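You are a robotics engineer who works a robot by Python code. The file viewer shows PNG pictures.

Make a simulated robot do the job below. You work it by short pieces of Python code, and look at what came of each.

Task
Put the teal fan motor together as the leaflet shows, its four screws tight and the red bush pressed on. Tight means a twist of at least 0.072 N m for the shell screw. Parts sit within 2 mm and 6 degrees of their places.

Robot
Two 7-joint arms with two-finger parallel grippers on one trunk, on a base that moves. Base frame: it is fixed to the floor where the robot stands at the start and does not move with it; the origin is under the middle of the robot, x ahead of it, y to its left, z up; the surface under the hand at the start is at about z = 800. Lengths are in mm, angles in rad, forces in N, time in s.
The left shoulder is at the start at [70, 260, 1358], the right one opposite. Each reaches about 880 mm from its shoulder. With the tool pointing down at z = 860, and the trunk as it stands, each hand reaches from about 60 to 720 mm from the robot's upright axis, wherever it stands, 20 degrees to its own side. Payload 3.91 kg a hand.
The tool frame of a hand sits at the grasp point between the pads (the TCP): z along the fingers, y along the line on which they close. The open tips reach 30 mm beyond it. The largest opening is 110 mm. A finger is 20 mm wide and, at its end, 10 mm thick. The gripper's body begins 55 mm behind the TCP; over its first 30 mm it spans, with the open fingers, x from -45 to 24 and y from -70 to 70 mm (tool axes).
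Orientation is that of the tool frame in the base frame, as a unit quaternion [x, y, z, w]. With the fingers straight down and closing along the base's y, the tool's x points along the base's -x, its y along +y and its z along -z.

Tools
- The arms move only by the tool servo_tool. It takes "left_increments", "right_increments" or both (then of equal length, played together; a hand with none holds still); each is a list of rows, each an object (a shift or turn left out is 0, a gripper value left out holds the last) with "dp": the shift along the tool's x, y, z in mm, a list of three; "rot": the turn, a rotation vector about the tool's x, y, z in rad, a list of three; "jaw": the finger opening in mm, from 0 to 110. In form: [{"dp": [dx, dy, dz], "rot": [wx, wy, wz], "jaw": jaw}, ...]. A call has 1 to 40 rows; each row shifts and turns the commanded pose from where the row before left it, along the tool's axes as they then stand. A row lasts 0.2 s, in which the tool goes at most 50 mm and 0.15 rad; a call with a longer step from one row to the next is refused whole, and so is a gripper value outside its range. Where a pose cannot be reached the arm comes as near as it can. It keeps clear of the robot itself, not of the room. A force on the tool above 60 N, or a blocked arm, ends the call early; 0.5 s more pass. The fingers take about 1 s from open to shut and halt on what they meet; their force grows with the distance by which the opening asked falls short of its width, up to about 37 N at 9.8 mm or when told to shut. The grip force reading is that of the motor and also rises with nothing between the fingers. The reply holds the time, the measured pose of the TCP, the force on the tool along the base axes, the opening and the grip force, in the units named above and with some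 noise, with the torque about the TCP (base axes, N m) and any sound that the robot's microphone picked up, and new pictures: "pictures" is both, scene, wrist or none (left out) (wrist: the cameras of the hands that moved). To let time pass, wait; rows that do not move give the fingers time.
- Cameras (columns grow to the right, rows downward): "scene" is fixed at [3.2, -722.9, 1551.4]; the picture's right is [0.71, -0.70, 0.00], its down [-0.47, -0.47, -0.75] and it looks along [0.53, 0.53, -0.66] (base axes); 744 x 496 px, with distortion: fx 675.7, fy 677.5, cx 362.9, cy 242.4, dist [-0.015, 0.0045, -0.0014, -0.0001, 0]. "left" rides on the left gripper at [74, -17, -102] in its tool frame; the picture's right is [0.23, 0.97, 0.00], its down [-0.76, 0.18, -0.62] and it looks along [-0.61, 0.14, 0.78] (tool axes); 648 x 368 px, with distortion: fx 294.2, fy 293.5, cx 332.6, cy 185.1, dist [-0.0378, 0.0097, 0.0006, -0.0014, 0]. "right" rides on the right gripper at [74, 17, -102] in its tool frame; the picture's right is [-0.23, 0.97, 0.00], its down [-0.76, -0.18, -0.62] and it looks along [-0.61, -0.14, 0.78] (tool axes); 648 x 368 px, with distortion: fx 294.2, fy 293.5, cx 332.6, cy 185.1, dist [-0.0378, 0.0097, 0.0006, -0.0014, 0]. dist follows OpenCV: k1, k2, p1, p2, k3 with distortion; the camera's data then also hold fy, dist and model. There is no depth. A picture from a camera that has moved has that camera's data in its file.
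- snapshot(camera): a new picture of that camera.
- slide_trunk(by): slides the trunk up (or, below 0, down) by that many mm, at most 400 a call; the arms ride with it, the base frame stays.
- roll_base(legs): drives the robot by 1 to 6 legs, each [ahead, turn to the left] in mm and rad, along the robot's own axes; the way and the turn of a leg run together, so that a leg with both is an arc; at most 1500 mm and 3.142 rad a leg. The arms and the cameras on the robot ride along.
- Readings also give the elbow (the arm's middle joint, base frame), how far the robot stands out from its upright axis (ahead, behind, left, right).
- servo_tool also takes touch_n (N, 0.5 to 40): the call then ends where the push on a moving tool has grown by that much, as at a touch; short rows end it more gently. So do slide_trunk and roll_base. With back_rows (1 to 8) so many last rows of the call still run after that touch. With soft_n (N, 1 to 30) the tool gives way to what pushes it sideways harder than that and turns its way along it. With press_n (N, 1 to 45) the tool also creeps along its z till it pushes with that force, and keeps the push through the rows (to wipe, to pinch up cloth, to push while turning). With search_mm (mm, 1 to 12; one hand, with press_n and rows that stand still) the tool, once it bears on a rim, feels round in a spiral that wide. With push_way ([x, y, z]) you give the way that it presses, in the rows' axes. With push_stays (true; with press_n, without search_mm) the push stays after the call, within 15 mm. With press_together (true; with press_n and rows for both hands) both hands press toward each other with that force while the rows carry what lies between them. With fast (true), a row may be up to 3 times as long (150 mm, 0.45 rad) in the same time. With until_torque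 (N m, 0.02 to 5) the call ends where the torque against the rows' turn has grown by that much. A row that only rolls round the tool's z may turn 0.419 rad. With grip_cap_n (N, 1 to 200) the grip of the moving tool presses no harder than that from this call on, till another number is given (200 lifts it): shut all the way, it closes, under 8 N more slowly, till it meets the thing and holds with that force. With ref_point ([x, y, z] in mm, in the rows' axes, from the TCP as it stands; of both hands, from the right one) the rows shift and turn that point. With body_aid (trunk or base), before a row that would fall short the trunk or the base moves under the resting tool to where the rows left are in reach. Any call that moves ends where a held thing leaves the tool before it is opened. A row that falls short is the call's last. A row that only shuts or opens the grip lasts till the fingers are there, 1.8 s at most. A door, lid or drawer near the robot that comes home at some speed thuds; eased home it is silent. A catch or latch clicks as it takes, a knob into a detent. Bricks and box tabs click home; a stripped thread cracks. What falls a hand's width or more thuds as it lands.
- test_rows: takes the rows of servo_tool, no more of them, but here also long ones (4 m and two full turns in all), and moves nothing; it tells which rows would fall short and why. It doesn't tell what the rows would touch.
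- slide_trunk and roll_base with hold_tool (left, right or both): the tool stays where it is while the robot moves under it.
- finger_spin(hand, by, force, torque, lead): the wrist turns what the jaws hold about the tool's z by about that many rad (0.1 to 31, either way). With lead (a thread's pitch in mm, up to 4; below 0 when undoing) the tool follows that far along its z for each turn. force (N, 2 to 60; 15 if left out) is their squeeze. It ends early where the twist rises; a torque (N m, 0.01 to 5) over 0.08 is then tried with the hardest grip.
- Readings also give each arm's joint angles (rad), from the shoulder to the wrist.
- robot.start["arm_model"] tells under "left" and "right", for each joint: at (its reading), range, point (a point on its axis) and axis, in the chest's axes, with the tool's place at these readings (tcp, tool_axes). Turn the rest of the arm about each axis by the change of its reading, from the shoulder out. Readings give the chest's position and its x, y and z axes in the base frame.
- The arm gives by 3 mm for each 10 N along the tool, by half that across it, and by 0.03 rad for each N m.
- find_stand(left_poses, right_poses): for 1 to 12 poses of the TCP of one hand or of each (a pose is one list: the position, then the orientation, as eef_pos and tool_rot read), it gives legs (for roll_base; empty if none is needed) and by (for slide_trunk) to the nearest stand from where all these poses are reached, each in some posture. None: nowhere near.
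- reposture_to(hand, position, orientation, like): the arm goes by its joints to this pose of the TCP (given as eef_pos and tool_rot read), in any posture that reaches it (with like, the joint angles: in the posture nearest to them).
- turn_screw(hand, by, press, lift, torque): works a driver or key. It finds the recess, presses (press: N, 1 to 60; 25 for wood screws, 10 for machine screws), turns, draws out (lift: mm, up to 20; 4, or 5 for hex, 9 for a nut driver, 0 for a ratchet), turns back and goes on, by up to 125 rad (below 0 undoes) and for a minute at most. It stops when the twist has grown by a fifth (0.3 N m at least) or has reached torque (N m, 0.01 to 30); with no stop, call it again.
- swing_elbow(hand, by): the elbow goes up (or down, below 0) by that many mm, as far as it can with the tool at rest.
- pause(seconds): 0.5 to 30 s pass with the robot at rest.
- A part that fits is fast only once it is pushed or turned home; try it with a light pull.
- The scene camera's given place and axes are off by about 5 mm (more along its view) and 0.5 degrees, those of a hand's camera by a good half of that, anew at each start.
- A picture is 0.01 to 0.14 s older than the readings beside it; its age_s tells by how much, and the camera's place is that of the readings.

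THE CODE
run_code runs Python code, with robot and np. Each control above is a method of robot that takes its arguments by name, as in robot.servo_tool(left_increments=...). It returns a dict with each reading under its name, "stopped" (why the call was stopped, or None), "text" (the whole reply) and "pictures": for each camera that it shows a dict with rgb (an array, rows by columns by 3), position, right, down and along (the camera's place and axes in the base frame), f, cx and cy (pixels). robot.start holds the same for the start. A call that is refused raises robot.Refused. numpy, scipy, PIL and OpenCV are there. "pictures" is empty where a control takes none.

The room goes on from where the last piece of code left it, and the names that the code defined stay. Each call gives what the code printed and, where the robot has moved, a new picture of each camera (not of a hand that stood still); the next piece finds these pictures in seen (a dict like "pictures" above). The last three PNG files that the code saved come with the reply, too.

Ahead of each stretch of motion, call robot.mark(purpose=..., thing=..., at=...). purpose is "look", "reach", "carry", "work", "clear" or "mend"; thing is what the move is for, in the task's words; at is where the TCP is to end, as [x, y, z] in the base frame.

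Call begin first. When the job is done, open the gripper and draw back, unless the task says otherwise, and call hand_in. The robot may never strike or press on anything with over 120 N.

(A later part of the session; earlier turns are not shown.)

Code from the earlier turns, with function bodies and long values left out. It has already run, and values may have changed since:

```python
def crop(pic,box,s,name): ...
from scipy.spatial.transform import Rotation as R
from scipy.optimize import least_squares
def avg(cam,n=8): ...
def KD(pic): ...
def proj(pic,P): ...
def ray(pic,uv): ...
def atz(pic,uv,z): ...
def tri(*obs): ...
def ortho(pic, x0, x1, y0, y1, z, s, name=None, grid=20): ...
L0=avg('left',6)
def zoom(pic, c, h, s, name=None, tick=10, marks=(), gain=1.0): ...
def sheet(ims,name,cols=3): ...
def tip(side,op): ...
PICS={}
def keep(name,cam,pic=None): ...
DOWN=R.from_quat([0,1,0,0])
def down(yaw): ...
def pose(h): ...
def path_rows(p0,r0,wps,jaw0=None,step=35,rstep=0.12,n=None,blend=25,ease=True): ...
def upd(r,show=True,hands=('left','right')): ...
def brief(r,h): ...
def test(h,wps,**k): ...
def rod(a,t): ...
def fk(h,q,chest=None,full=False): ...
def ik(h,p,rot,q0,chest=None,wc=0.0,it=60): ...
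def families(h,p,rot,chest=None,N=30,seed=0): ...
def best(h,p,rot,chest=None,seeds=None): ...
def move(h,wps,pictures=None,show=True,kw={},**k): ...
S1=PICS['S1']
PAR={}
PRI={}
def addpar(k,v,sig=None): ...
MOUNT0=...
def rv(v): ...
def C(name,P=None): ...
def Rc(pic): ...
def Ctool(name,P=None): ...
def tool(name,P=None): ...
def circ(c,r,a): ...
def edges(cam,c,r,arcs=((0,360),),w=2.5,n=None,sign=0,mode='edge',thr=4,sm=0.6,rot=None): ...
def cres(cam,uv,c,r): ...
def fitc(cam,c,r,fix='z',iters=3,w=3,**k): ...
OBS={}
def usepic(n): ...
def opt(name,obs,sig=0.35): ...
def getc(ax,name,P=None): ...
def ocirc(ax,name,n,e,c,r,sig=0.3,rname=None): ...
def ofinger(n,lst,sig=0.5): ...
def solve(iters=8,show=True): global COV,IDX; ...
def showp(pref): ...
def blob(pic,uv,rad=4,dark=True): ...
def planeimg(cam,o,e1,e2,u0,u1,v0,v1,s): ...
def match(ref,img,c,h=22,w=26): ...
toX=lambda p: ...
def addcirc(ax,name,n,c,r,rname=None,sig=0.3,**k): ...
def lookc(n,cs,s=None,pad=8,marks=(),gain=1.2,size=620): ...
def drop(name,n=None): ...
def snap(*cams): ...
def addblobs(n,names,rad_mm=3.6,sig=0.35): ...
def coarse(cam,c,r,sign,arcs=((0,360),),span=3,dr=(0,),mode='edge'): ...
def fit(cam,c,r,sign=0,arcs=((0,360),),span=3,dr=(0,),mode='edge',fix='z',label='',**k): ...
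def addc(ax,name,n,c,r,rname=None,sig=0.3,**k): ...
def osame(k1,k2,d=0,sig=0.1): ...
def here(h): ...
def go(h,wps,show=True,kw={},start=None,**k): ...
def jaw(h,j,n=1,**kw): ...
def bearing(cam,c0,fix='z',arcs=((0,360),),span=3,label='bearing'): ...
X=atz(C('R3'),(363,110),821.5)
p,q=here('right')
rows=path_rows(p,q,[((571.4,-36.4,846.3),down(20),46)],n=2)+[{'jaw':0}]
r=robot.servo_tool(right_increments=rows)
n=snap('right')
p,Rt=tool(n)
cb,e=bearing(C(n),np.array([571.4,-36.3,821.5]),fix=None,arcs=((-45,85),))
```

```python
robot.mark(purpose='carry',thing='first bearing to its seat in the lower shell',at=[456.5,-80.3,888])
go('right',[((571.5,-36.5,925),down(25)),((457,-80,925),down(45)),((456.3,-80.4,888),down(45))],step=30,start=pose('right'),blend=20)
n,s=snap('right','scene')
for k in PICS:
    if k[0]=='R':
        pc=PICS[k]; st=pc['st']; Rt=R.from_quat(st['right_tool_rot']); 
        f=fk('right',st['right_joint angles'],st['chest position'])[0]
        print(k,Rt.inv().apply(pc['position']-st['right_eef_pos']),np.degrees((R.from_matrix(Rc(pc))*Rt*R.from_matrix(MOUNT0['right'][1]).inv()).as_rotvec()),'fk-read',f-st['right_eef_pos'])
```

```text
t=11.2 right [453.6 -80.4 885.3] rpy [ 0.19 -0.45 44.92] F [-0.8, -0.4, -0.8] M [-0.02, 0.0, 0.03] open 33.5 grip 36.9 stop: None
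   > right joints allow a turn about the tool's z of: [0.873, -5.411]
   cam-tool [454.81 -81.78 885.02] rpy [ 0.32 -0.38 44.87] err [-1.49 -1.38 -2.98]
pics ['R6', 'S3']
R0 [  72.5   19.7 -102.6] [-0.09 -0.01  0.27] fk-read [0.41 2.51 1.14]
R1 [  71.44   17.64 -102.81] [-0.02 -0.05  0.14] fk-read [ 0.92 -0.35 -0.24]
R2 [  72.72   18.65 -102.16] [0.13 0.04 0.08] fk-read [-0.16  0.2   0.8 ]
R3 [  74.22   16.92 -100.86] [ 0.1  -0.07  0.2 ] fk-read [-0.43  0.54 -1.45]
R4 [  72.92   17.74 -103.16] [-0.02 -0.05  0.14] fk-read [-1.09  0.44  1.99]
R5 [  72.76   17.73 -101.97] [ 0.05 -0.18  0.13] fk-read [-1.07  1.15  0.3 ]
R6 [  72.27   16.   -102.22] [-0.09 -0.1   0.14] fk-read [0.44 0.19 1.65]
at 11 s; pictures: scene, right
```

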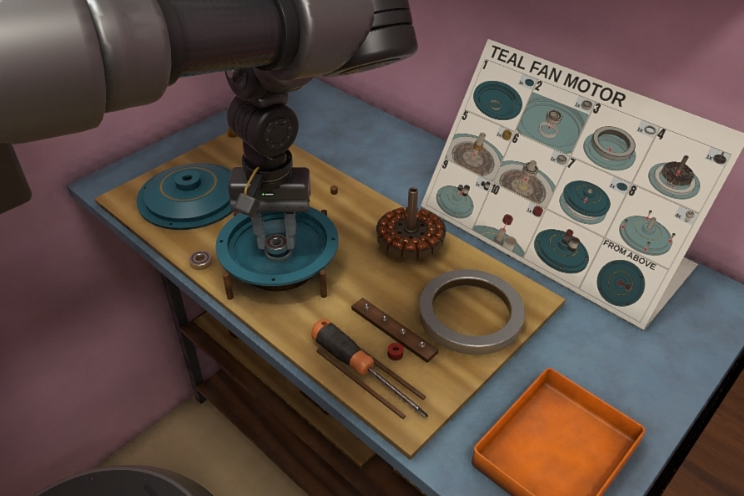

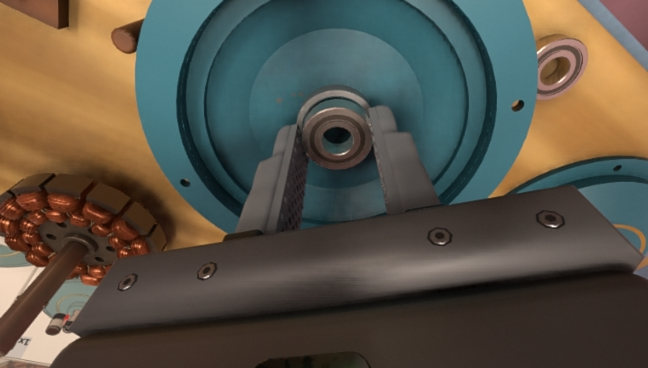

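```python
PSIG=[0.9,0.9,0.9,.0015,.0015,.0015]
for k in PRI:
    if k.startswith('p:'): PRI[k]=(PRI[k][0],np.array(PSIG))
ax=np.array([457.3,-79.3]); 
def P3(a,z): return np.array([a[0],a[1],z],float)
hs=[blob(S1,u,3) for u in[(280.6,204.8),(332.8,238.5),(272.9,279.1),(220.9,240.8)]]
# holes: 0=(+x,+y) 1=(+x,-y) 2=(-x,-y) 3=(-x,+y)
for i,u in enumerate(hs):
    addpar('x:h%d'%i,atz(C('S1'),u,862.5)); opt('h%d'%i,{'S1':u},0.2)
mk={n:[] for n in('S1','R4','R5','R6')}
mk['S1'].append(addc('shell','rimout','S1',P3(ax,862.5),93.3,arcs=((-50,120),),span=1))
mk['S1'].append(addc('shell','rimin','S1',P3(ax,862.5),76,sign=1,arcs=((-40,130),),span=1))
mk['S1'].append(addc('shell','seatout','S1',P3(ax,843),21.8,sign=(-1,0,0),arcs=((-40,130),),span=1))
mk['S1'].append(addc('shell','floor','S1',P3(ax,834.6),50,sign=1,arcs=((15,70),),span=.5,fix='zr'))
mk['R6'].append(addc('shell','rimout','R6',P3(ax,862.5),93.3,sign=(1,0,-0.5),arcs=((115,185),(268,350)),span=4))
mk['R6'].append(addc('shell','rimin','R6',P3(ax,862.5),76,sign=1,arcs=((110,175),(280,355)),span=4))
mk['R6'].append(addc('shell','floor','R6',P3(ax,834.6),50,sign=-1,arcs=((140,320),),span=4,thr=1.5))
mk['R4'].append(addc('shell','rimout','R4',P3(ax,862.5),93.3,sign=(1,0,-0.5),arcs=((-45,50),),span=4))
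mk['R5'].append(addc('shell','rimout','R5',P3(ax,862.5),93.3,sign=(1,0,-0.5),arcs=((-45,50),),span=4))
for i in range(4): osame('z:rimout','z:rimin') ; OBS['hz',i]=(lambda P,i=i:np.r_[(P['x:h%d'%i][2]-P['z:rimout'])/0.1],['x:h%d'%i,'z:rimout'])
solve(); showp(('a:shell','z:rim','z:fl','z:seat','r:rim','r:fl','r:seat','p:R6'))
sheet([zoom(PICS['R6'],(335,115),(215,115),4,marks=mk['R6'],gain=1.3,tick=20)],'a.png',1)
sheet([zoom(PICS['R6'],(337,125),55,8,gain=1.5),zoom(PICS['S3'],(277,245),30,14,gain=1.5)],'b.png',2)
```

```text
rimout S1 [457.61 -79.36 862.5 ] r 93.43 rms 0.14 n 56
rimin S1 [457.47 -79.35 862.5 ] r 76.14 rms 0.07 n 57
seatout S1 [457.52 -79.03 843.  ] r 22.39 rms 0.11 n 24
floor S1 [457.34 -79.23 834.6 ] r 50.00 rms 0.06 n 18
rimout R6 [458.05 -79.54 862.5 ] r 93.25 rms 0.10 n 40
rimin R6 [458.06 -79.56 862.5 ] r 75.96 rms 0.11 n 43
floor R6 [458.52 -79.32 834.6 ] r 48.96 rms 0.11 n 60
rimout R4 [458.01 -77.88 862.5 ] r 93.66 rms 0.12 n 28
rimout R5 [458.3  -78.33 862.5 ] r 94.13 rms 0.12 n 23
cost 105.4 it 2
large: []
p:R6 [-0.16  0.68  0.27  0.   -0.02  0.01] +- [0.56 0.55 0.49 0.07 0.07 0.08]
a:shell [458.37 -78.11] +- [0.68 0.63]
z:rimout [862.2] +- [1.13]
r:rimout [93.75] +- [0.34]
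z:rimin [862.2] +- [1.13]
r:rimin [76.37] +- [0.28]
z:seatout [843.05] +- [1.24]
r:seatout [22.36] +- [0.36]
z:floor [835.34] +- [1.17]
r:floor [48.91] +- [0.19]
at 11 s; pictures: a.png, b.png
```

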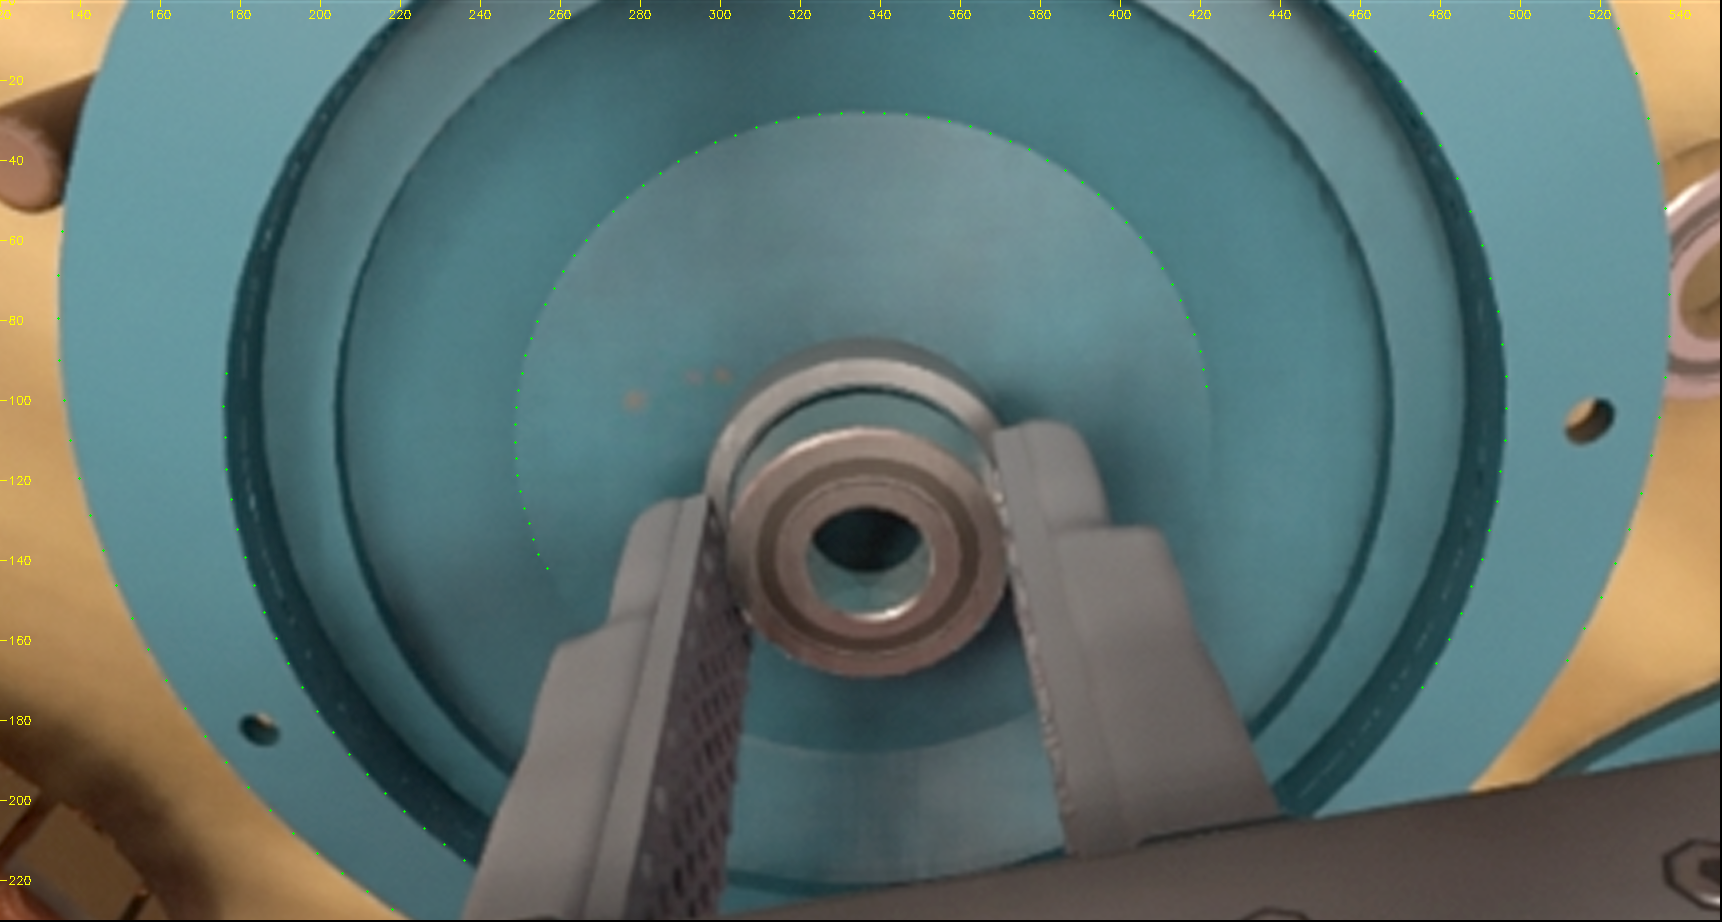

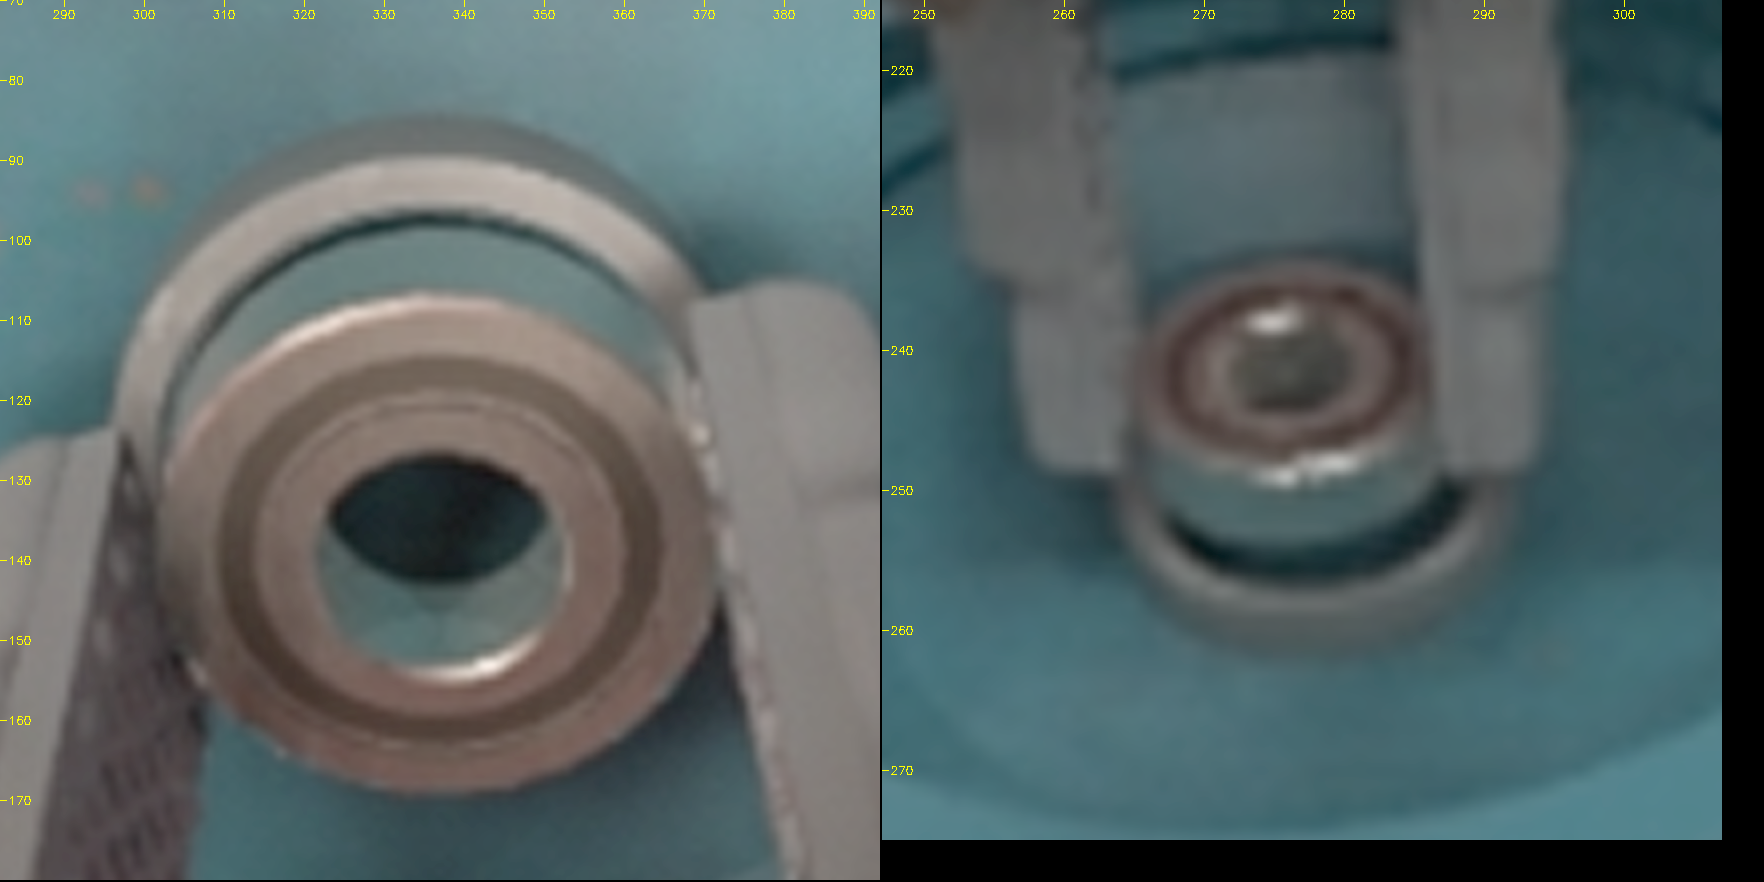

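```python
def hole(n,X,r=2.4,sign=0,label=None,arcs=((0,360),),span=2.5,dr=(-.2,0,.2)):
    c2,r2,e=fit(C(n),X,r,sign=sign,span=span,dr=dr,label=label,arcs=arcs,thr=2); return c2,r2,e
ims=[]
for n,i in(('R4',0),('R5',0),('R6',3),('R6',1)):
    c2,r2,e=hole(n,PAR['x:h%d'%i],label=n+' h%d'%i); opt('h%d'%i,{n:proj(C(n),c2)},0.4)
    ims.append(lookc(n,[(c2,4)],marks=[e],size=300))
A=PAR['a:shell']
e1_=addc('shell','seatin','R6',P3(A,843),18.3,sign=1,arcs=((160,290),),span=1,dr=(-.5,0,.5))
e2_=addc('shell','seatout','R6',P3(A,843),21.9,sign=-1,arcs=((165,290),),span=1,dr=(-.5,0,.5))
osame('z:seatin','z:seatout',0,0.3)
solve(); showp(('a:shell','z:rim','z:fl','z:seat','r:rim','r:fl','r:seat','p:R6','x:h','c:','m:r'))
p,Rt=tool('R6'); print('tool',p,'read',PICS['R6']['st']['right_eef_pos'])
cb,e=bearing(C('R6'),p+Rt@[-1.5,0,25.5],fix=None); print('in tool',Rt.T@(cb-p),'offset',cb[:2]-PAR['a:shell'])
c3,r3,e3_=fit(C('S3'),cb,12.6,sign=-1,mode='ridge',fix='zr',thr=1,label='scene bearing')
print('tri',tri((C('S3'),proj(C('S3'),c3)),(C('R6'),proj(C('R6'),cb))))
c3,r3,e3_=fit(C('S3'),P3(A,862.2),93.5,arcs=((-110,-10),(100,150)),span=1,label='rim now')
ims.append(lookc('R6',[(cb,25)],marks=[e,e1_,e2_],size=600))
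sheet(ims,'a.png',3)
```

```text
R4 h0 [517.14 -15.46 862.2 ] r 2.80 rms 0.08 n 40
R5 h0 [516.98 -15.38 862.2 ] r 2.81 rms 0.08 n 43
R6 h3 [395.6 -19.4 862.2] r 2.69 rms 0.15 n 19
R6 h1 [ 521.16 -136.96  862.2 ] r 2.59 rms 0.17 n 22
seatin R6 [458.82 -77.73 843.  ] r 19.23 rms 0.13 n 43
seatout R6 [458.38 -78.14 843.  ] r 22.02 rms 0.08 n 42
cost 112.2 it 2
large: []
c:scene [ 2.4   2.29  1.89  0.02  0.03 -0.04] +- [2.17 2.44 2.64 0.12 0.11 0.09]
c:left [-0.44 -1.43  1.28 -0.02 -0.09  0.12] +- [1.54 1.54 1.53 0.22 0.2  0.15]
c:right [-2.39  2.04  0.96  0.16  0.13 -0.03] +- [0.66 0.76 1.01 0.12 0.1  0.09]
m:right [-2.87 -2.24 -0.75  0.18  0.06  0.17] +- [0.52 0.35 0.85 0.14 0.12 0.09]
p:R6 [-0.14  0.68  0.26  0.01 -0.02  0.02] +- [0.55 0.54 0.47 0.07 0.07 0.08]
x:h0 [517.05 -15.43 862.27] +- [0.7  0.68 1.12]
x:h1 [ 521.05 -136.86  862.27] +- [0.75 0.63 1.12]
x:h2 [ 399.55 -140.73  862.26] +- [0.82 0.82 1.12]
x:h3 [395.61 -19.42 862.26] +- [0.72 0.76 1.12]
a:shell [458.39 -78.09] +- [0.68 0.62]
z:rimout [862.26] +- [1.12]
r:rimout [93.71] +- [0.3]
z:rimin [862.25] +- [1.12]
r:rimin [76.34] +- [0.24]
z:seatout [843.36] +- [1.16]
r:seatout [22.13] +- [0.1]
z:floor [835.35] +- [1.16]
r:floor [48.9] +- [0.16]
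z:seatin [843.57] +- [1.18]
r:seatin [18.92] +- [0.12]
tool [454.74 -80.53 885.45] read [453.6, -80.4, 885.3]
bearing [455.32 -79.79 861.12] rms 0.15 199
in tool [-0.77  0.   24.34] offset [-3.07 -1.7 ]
scene bearing [455.61 -79.26 861.12] r 12.60 rms 0.11 n 28
tri (array([454.97, -80.07, 861.98]), [array([-0.03,  0.02]), array([-0.09,  0.09])])
rim now [458.3 -78.3 862.2] r 93.72 rms 0.10 n 46
at 11 s; pictures: a.png
```

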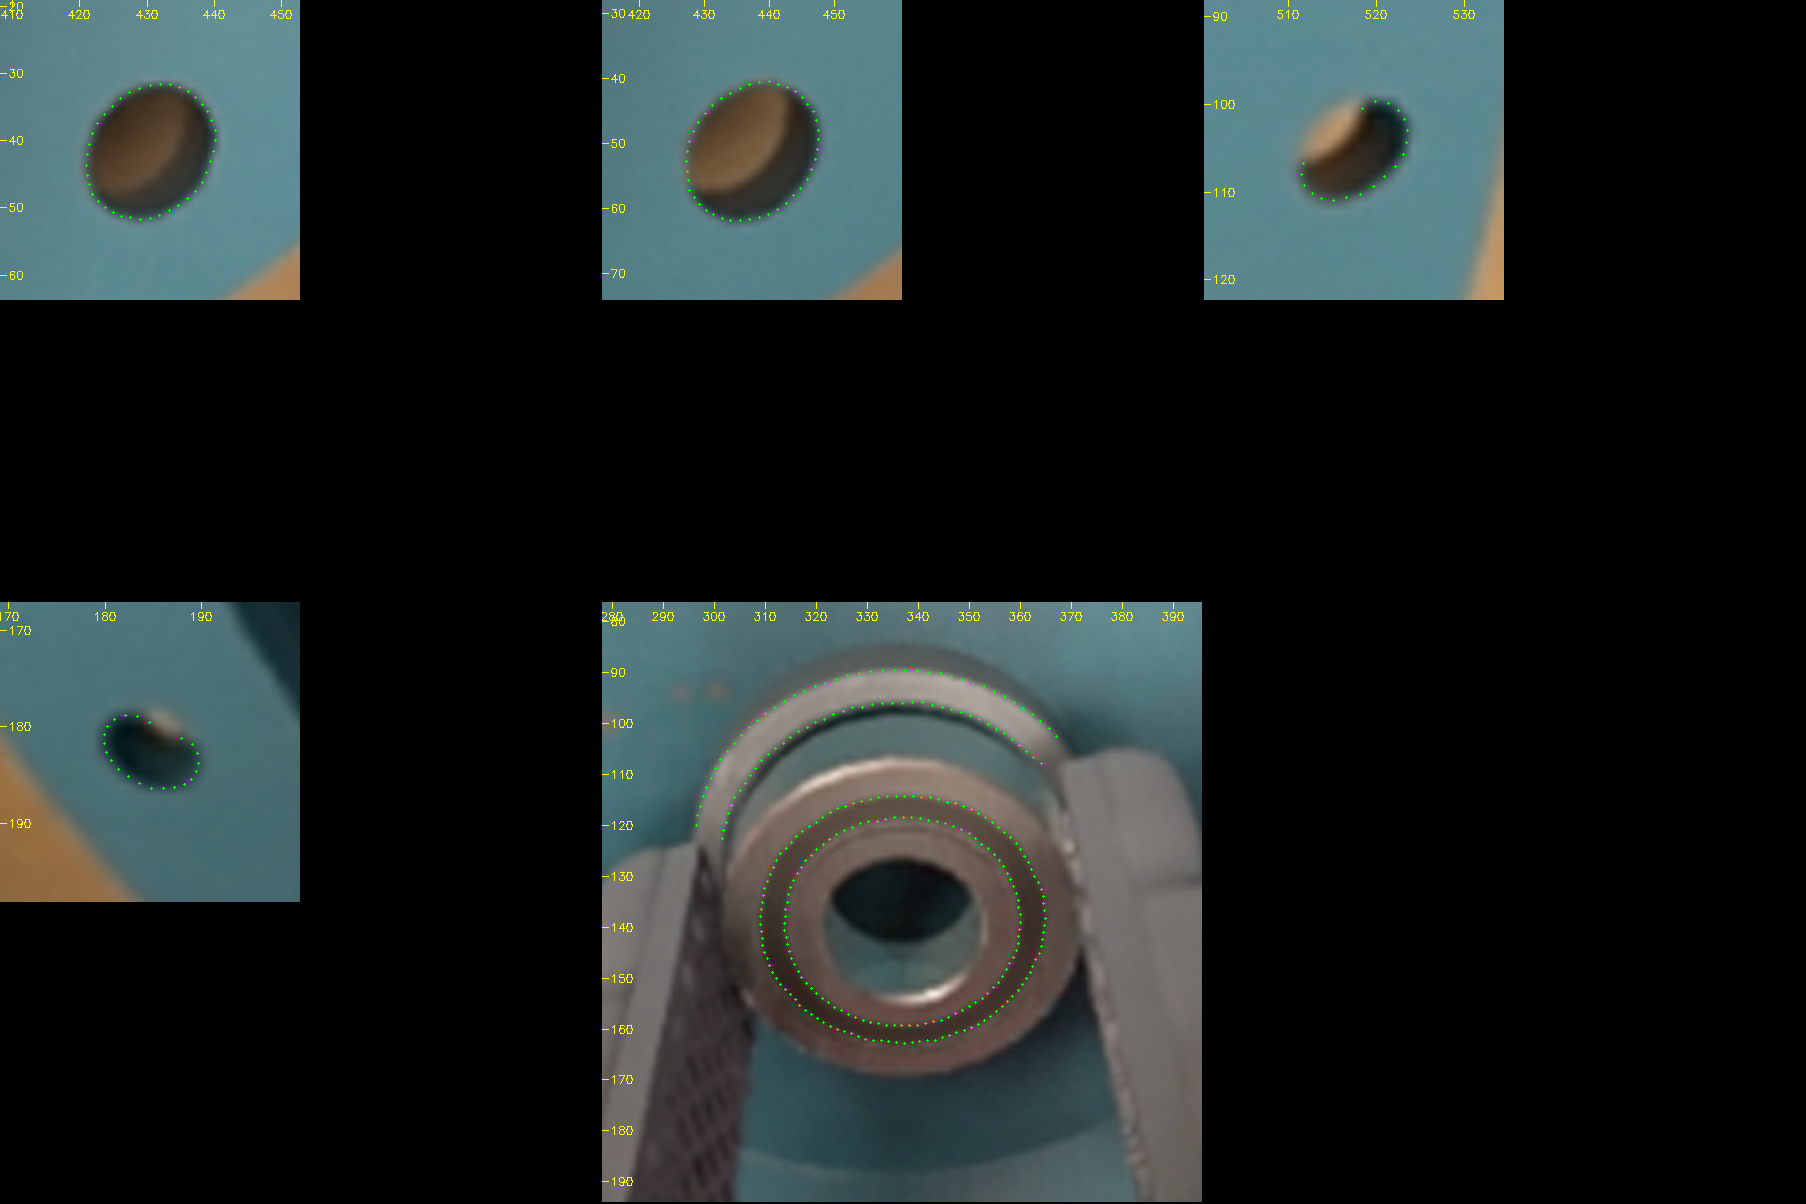

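```python
def rel(h,d,drot=None,about=None,n=None,kw={},extra=(),j=None,step=10,show=True):
    """shift by d (base axes), turn by drot (base rotvec, deg) about a base point"""
    p,q=pose(h); d=np.array(d,float); dR=R.from_rotvec(np.radians(drot)) if drot is not None else R.identity()
    ab=p if about is None else np.array(about,float)
    p1=ab+dR.apply(p-ab)+d
    rows=path_rows(p,q,[(p1,dR*q,j)],n=n,step=step)+list(extra)
    r=robot.servo_tool(**{h+'_increments':rows},**kw)
    if show: brief(r,h); print('   moved',pose(h)[0]-p)
    else: upd(r,False)
    return r
def rpy(Rt): return (R.from_matrix(Rt)*DOWN.inv()).as_euler('xyz',degrees=True)
print(rpy(Rt))
rel('right',(3.1,1.7,-4.5),drot=(-0.0,0.3,0),about=cb,n=2)
n,s=snap('right','scene')
A=PAR['a:shell']
def shellfit(n,yaw,floor=True,seat=False):
    ms=[]; o=yaw-45; sh=lambda arcs:tuple((a+o,b+o) for a,b in arcs); A=PAR['a:shell']
    ms.append(addc('shell','rimout',n,P3(A,PAR['z:rimout'][0]),93.7,sign=(1,0,-0.5),arcs=sh(((115,175),(275,345))),span=3,fix='zr'))
    ms.append(addc('shell','rimin',n,P3(A,PAR['z:rimout'][0]),76.3,sign=1,arcs=sh(((110,170),(285,350))),span=3,fix='zr'))
    if floor: ms.append(addc('shell','floor',n,P3(A,PAR['z:floor'][0]),48.9,sign=-1,arcs=sh(((140,320),)),span=3,thr=1.5,fix='zr'))
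    return ms
ms=shellfit(n,45); solve()
p,Rt=tool(n); print('tool',p,rpy(Rt))
cb,e=bearing(C(n),p+Rt@[-0.8,0,24.3],fix=None); print('in tool',Rt.T@(cb-p),'offset',cb[:2]-PAR['a:shell'])
c3,r3,e3_=fit(C(s),cb,12.6,sign=-1,mode='ridge',fix='zr',thr=1,label='scene bearing')
sheet([zoom(PICS[n],(337,125),55,8,gain=1.5),zoom(PICS[s],(277,245),30,14,gain=1.5)],'b.png',2)
```

```text
[ 0.25 -0.38 44.91]
t=11.9 right [457.6 -78.6 882.4] rpy [ 0.34  0.23 45.03] F [0.4, 0.7, -1.3] M [0.02, 0.0, 0.03] open 33.5 grip 36.6 stop: None
   > right joints allow a turn about the tool's z of: [0.873, -5.411]
   moved [ 4.   1.8 -2.9]
pics ['R7', 'S4']
rimout R7 [458.98 -77.19 862.26] r 93.70 rms 0.30 n 39
rimin R7 [458.88 -77.33 862.26] r 76.30 rms 0.17 n 40
floor R7 [458.88 -77.35 835.35] r 48.90 rms 0.15 n 60
cost 118.4 it 2
large: []
tool [457.88 -78.66 881.6 ] [ 0.23  0.28 44.96]
bearing [458.38 -78.06 857.  ] rms 0.14 197
in tool [-0.91 -0.03 24.6 ] offset [ 0.07 -0.1 ]
scene bearing [458.75 -77.27 857.  ] r 12.60 rms 0.11 n 28
at 12 s; pictures: scene, right, b.png
```

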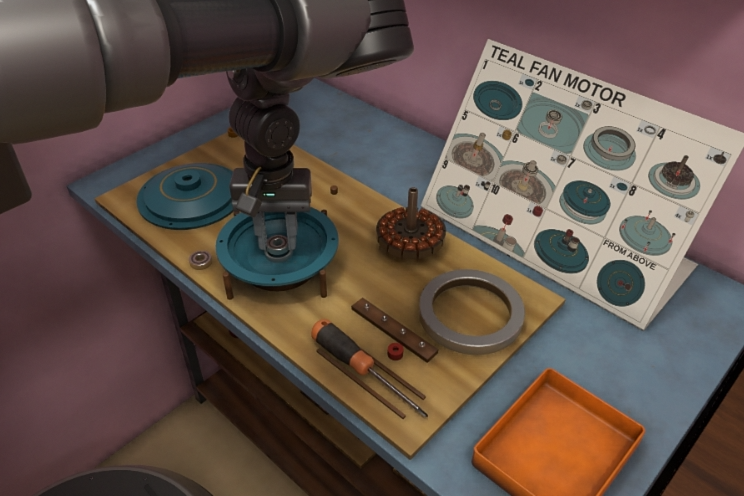

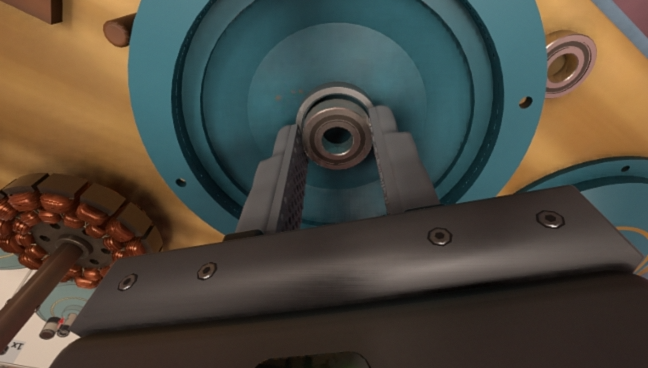

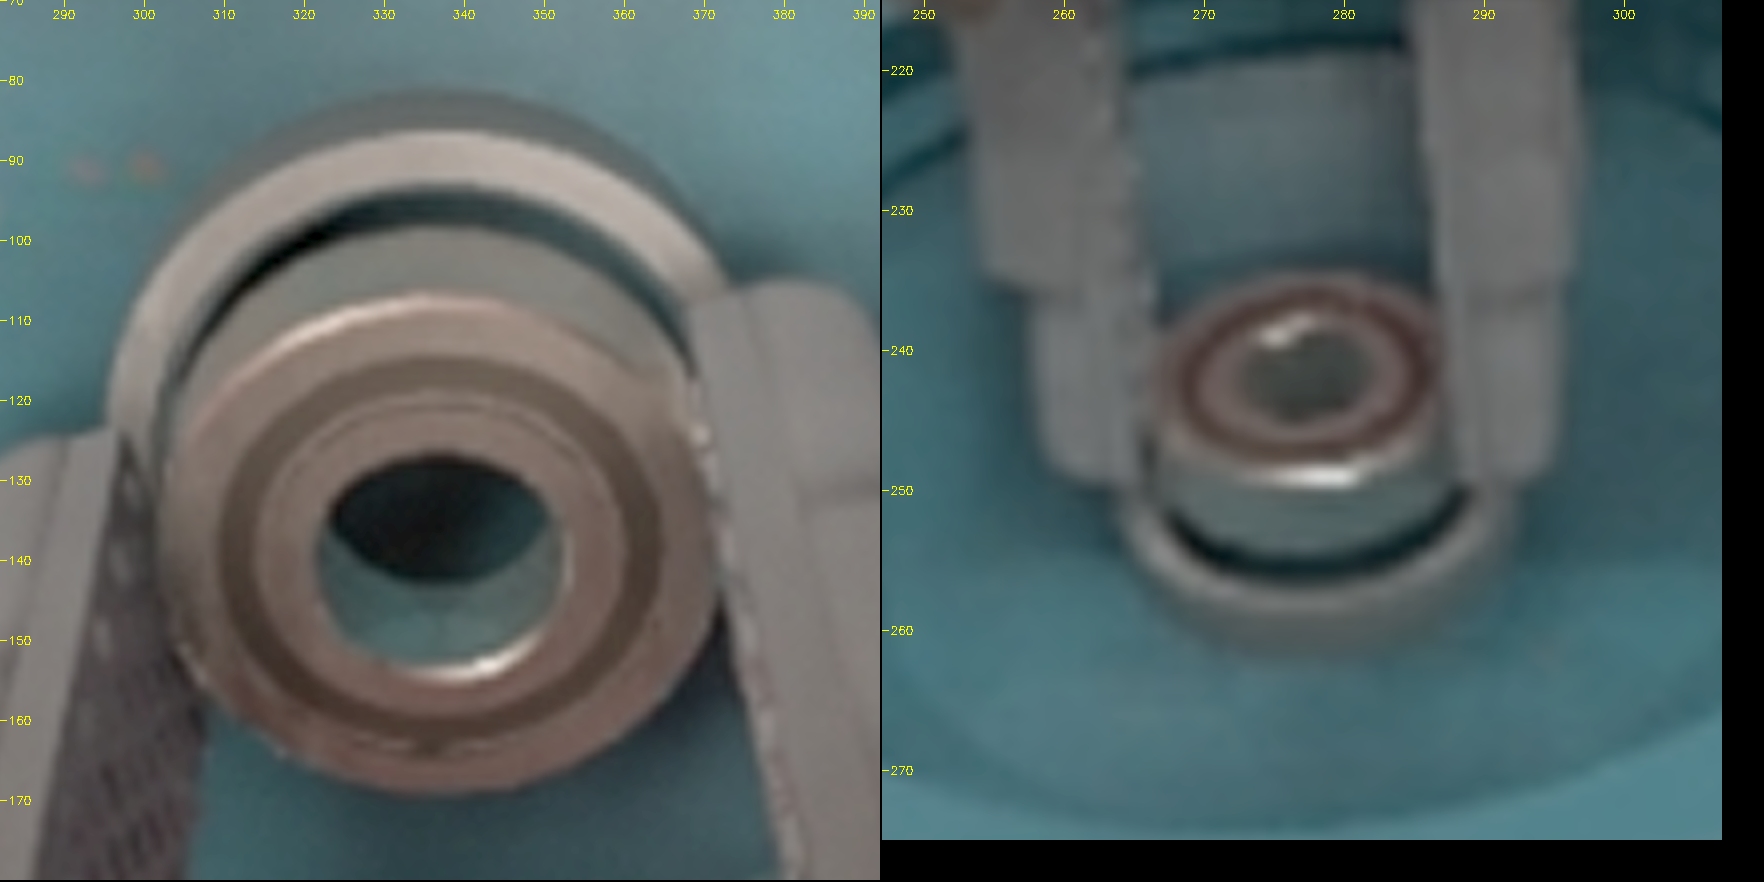

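```python
robot.mark(purpose='carry',thing='first bearing into its seat',at=[457.9,-78.7,873.5])
rel('right',(0,0,-11),n=7,kw=dict(touch_n=4))
n,s=snap('right','scene')
ms=shellfit(n,45); solve()
p,Rt=tool(n); print('tool',p,rpy(Rt))
cb,e=bearing(C(n),p+Rt@[-0.8,0,24.3],fix=None); print('in tool',Rt.T@(cb-p),'offset',cb[:2]-PAR['a:shell'])
sheet([zoom(PICS[n],(337,125),55,8,gain=1.5),zoom(PICS[s],(277,245),30,14,gain=1.5)],'b.png',2)
```

```text
t=13.9 right [458.6 -77.7 874.4] rpy [ 0.15  0.06 44.92] F [-0.2, -0.1, 0.6] M [0.0, 0.03, 0.0] open 33.5 grip 37.0 stop: stopped in row 7 (right hand): the force on the tool changed by as much as was asked; the commanded pose now lies on the row's line, as far along as the tool got
   > right joints allow a turn about the tool's z of: [0.873, -5.411]
   > stopped in row 7 (right hand): the force on the tool changed by as much as was asked; the commanded pose now lies on the row's line, as far along as the tool got
   moved [ 1.   0.9 -8. ]
pics ['R8', 'S5']
rimout R8 [457.74 -78.27 862.45] r 93.70 rms 0.88 n 26
rimin R8 [460.46 -76.04 862.45] r 76.30 rms 0.49 n 20
floor R8 [458.66 -77.57 835.56] r 48.90 rms 0.21 n 56
cost 171.3 it 2
large: [(('rimin', 'R8'), 3.3)]
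tool [458.23 -78.05 873.88] [ 0.13  0.16 44.93]
bearing [458.74 -77.48 849.43] rms 0.16 199
in tool [-0.83 -0.01 24.44] offset [0.41 0.41]
at 14 s; pictures: scene, right, b.png
```

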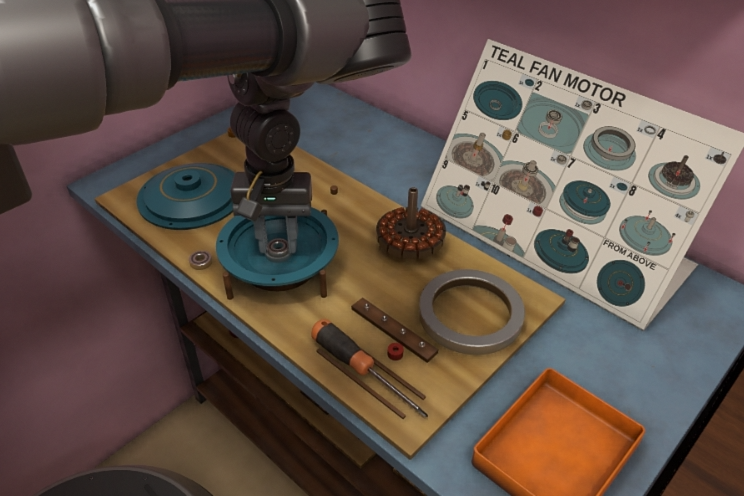

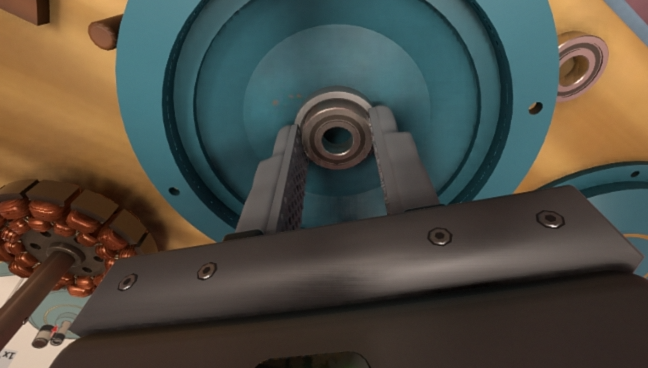

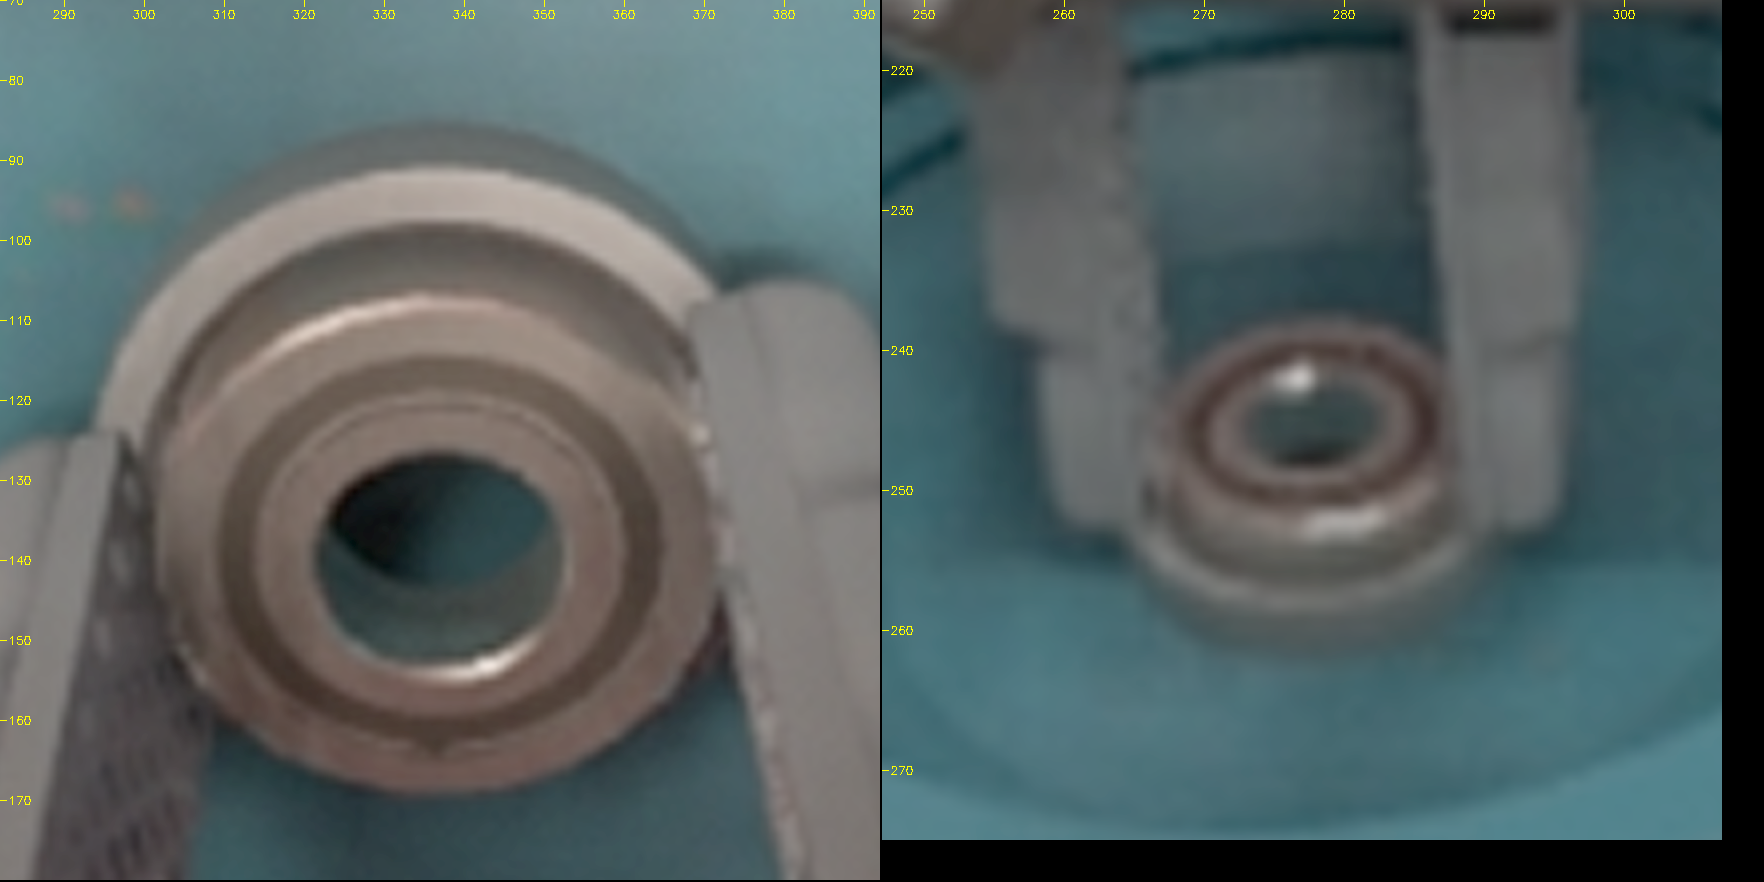

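```python
sheet([zoom(PICS['R8'],(335,115),(235,115),3.5,marks=ms,gain=1.3,tick=20)],'a.png',1)
robot.mark(purpose='clear',thing='first bearing',at=[458,-78,875])
r=robot.servo_tool(right_increments=[{'jaw':44},{'jaw':44}]); brief(r,'right')
n,s=snap('right','scene')
drop('rimin','R8'); drop('rimout','R8')
addc('shell','floor',n,P3(PAR['a:shell'],PAR['z:floor'][0]),48.9,sign=-1,arcs=((140,320),),span=3,thr=1.5,fix='zr')
addc('shell','seatout',n,P3(PAR['a:shell'],PAR['z:seatout'][0]),22.1,sign=-1,arcs=((165,290),),span=1.5,fix='zr')
solve()
p,Rt=tool(n); print('tool',p,rpy(Rt))
cb,e=bearing(C(n),P3(PAR['a:shell'],846.5),fix=None); print('offset',cb[:2]-PAR['a:shell'],'floor',PAR['z:floor'])
sheet([zoom(PICS[n],(337,125),55,8,gain=1.5,marks=[e]),zoom(PICS[s],(277,245),30,14,gain=1.5)],'b.png',2)
```

```text
t=14.6 right [459.  -77.7 874.3] rpy [ 0.15  0.06 44.92] F [-0.9, 0.0, 0.0] M [0.02, -0.02, 0.01] open 43.5 grip 0.2 stop: None
   > right joints allow a turn about the tool's z of: [0.873, -5.411]
pics ['R9', 'S6']
floor R9 [459.06 -77.89 835.73] r 48.90 rms 0.16 n 60
seatout R9 [459.17 -77.77 843.78] r 22.10 rms 0.09 n 42
cost 125.4 it 2
large: []
tool [458.32 -77.71 873.94] [ 0.15  0.11 44.92]
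bearing [458.5  -77.92 845.41] rms 0.13 196
offset [ 0.09 -0.06] floor [835.87]
at 15 s; pictures: scene, right, a.png, b.png
```

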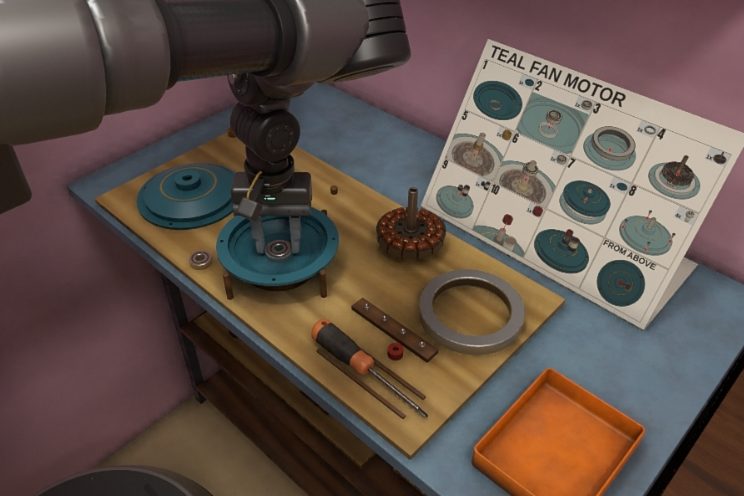

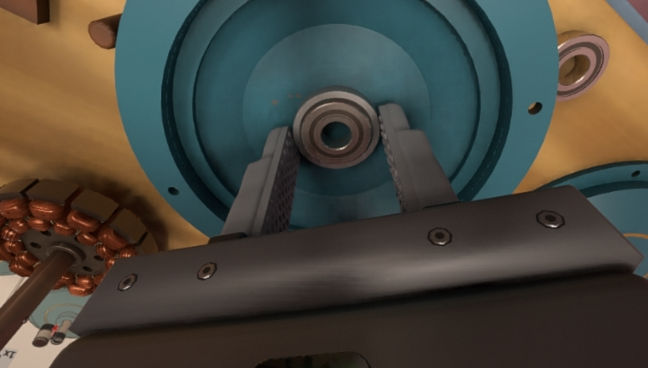

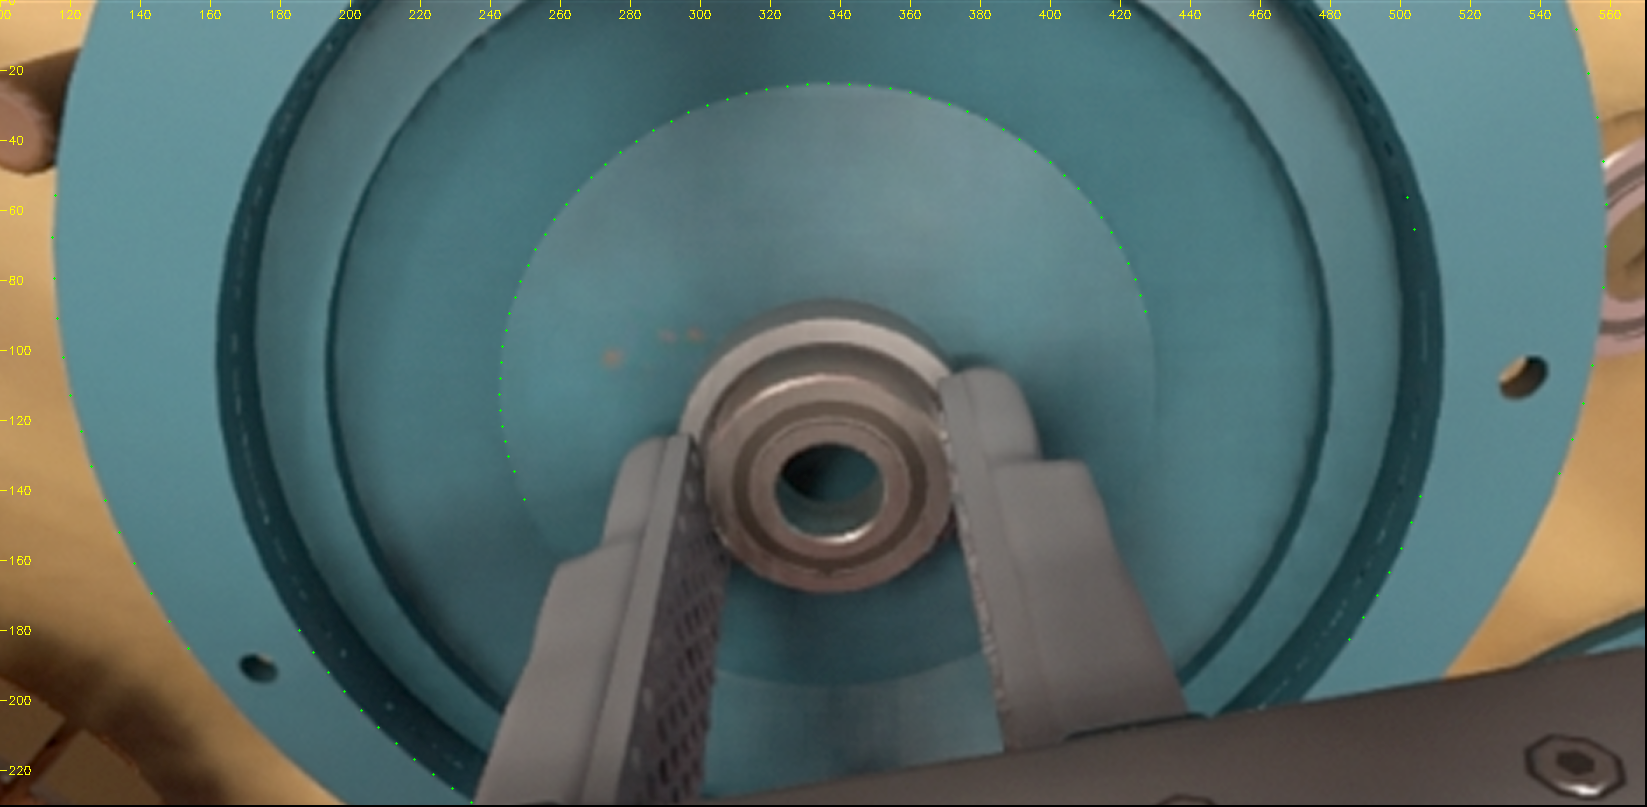

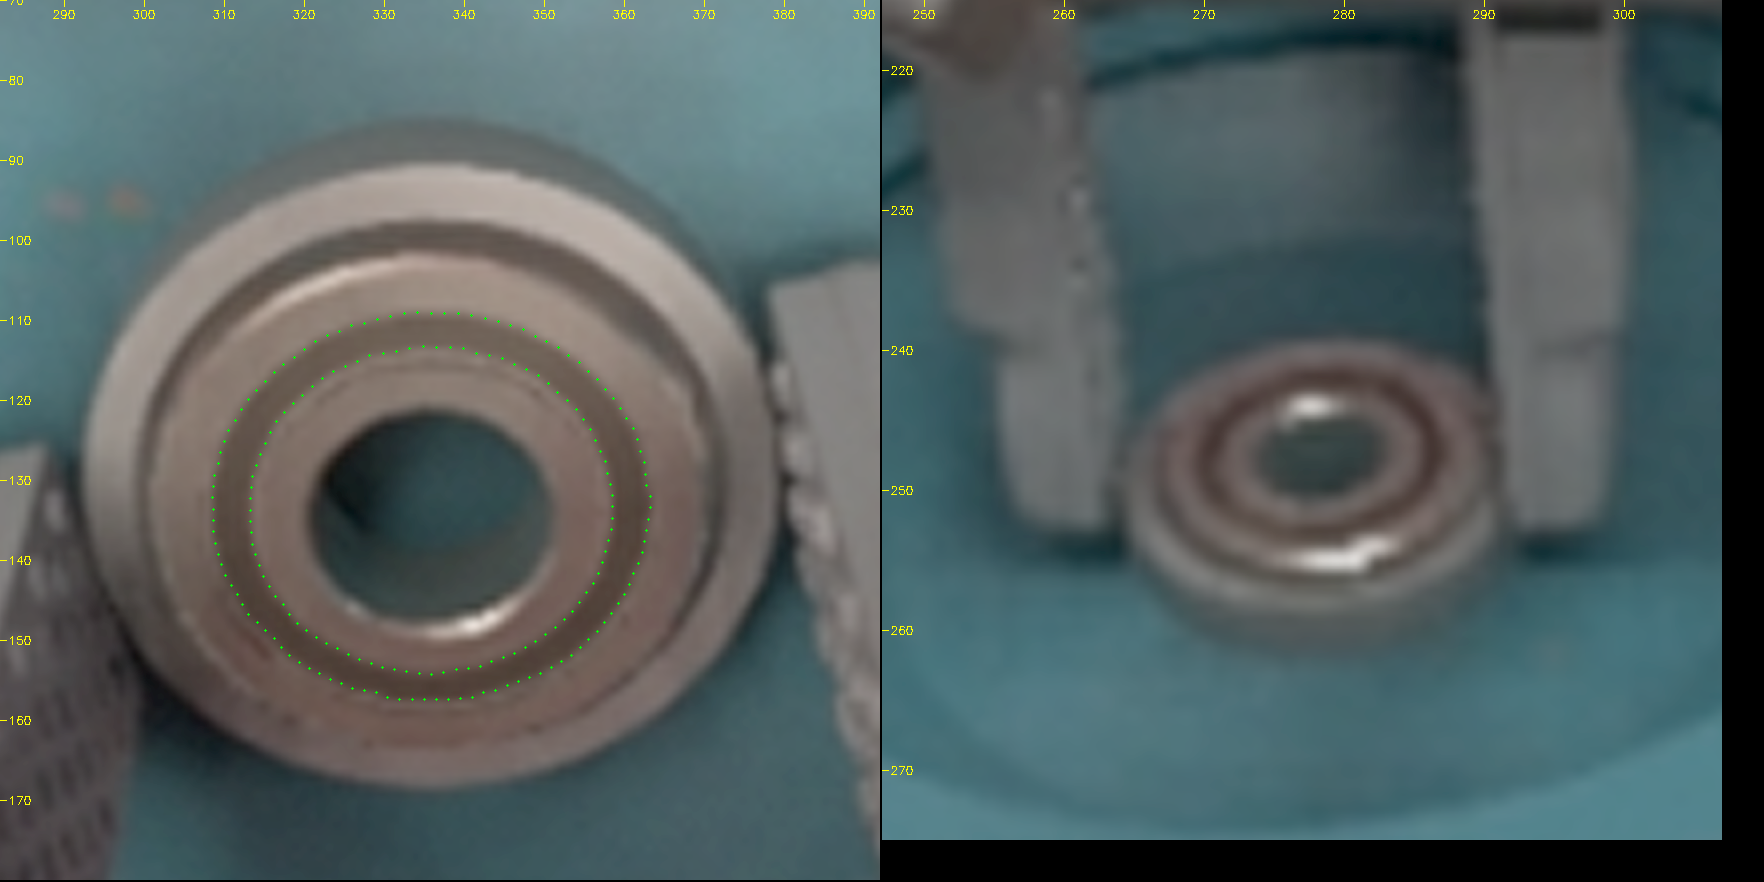

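```python
showp(('a:ring','z:ring','r:ring'))
A=PAR['a:ring']
robot.mark(purpose='reach',thing='rotor ring',at=[A[0],A[1],885])
p,q=tool('R9'); 
wps=[((p[0],p[1],930),down(45),44),((A[0]-8,A[1]+16,925),down(40),78),((A[0],A[1],885),down(40),78)]
test('right',wps)
go('right',wps,start=(p,R.from_matrix(q)),step=38,blend=25)
n,s=snap('right','scene')
```

```text
a:ring [ 587.93 -357.48] +- [0.79 0.74]
z:ringin [831.] +- [1.26]
r:ringin [57.18] +- [0.18]
z:ringlow [814.32] +- [1.27]
z:ringout [831.74] +- [1.28]
r:ringout [75.13] +- [0.33]
14 every row is in reach
t=17.6 right [ 590.7 -357.2  886.3] rpy [ 0.25  0.03 39.88] F [0.8, 0.5, 0.3] M [0.01, -0.01, 0.01] open 77.4 grip 0.1 stop: None
   > right joints allow a turn about the tool's z of: [1.745, -4.712]
   cam-tool [ 590.23 -358.15  886.23] rpy [ 0.23  0.2  39.78] err [ 2.3  -0.67  1.23]
pics ['R10', 'S7']
at 18 s; pictures: scene, right
```

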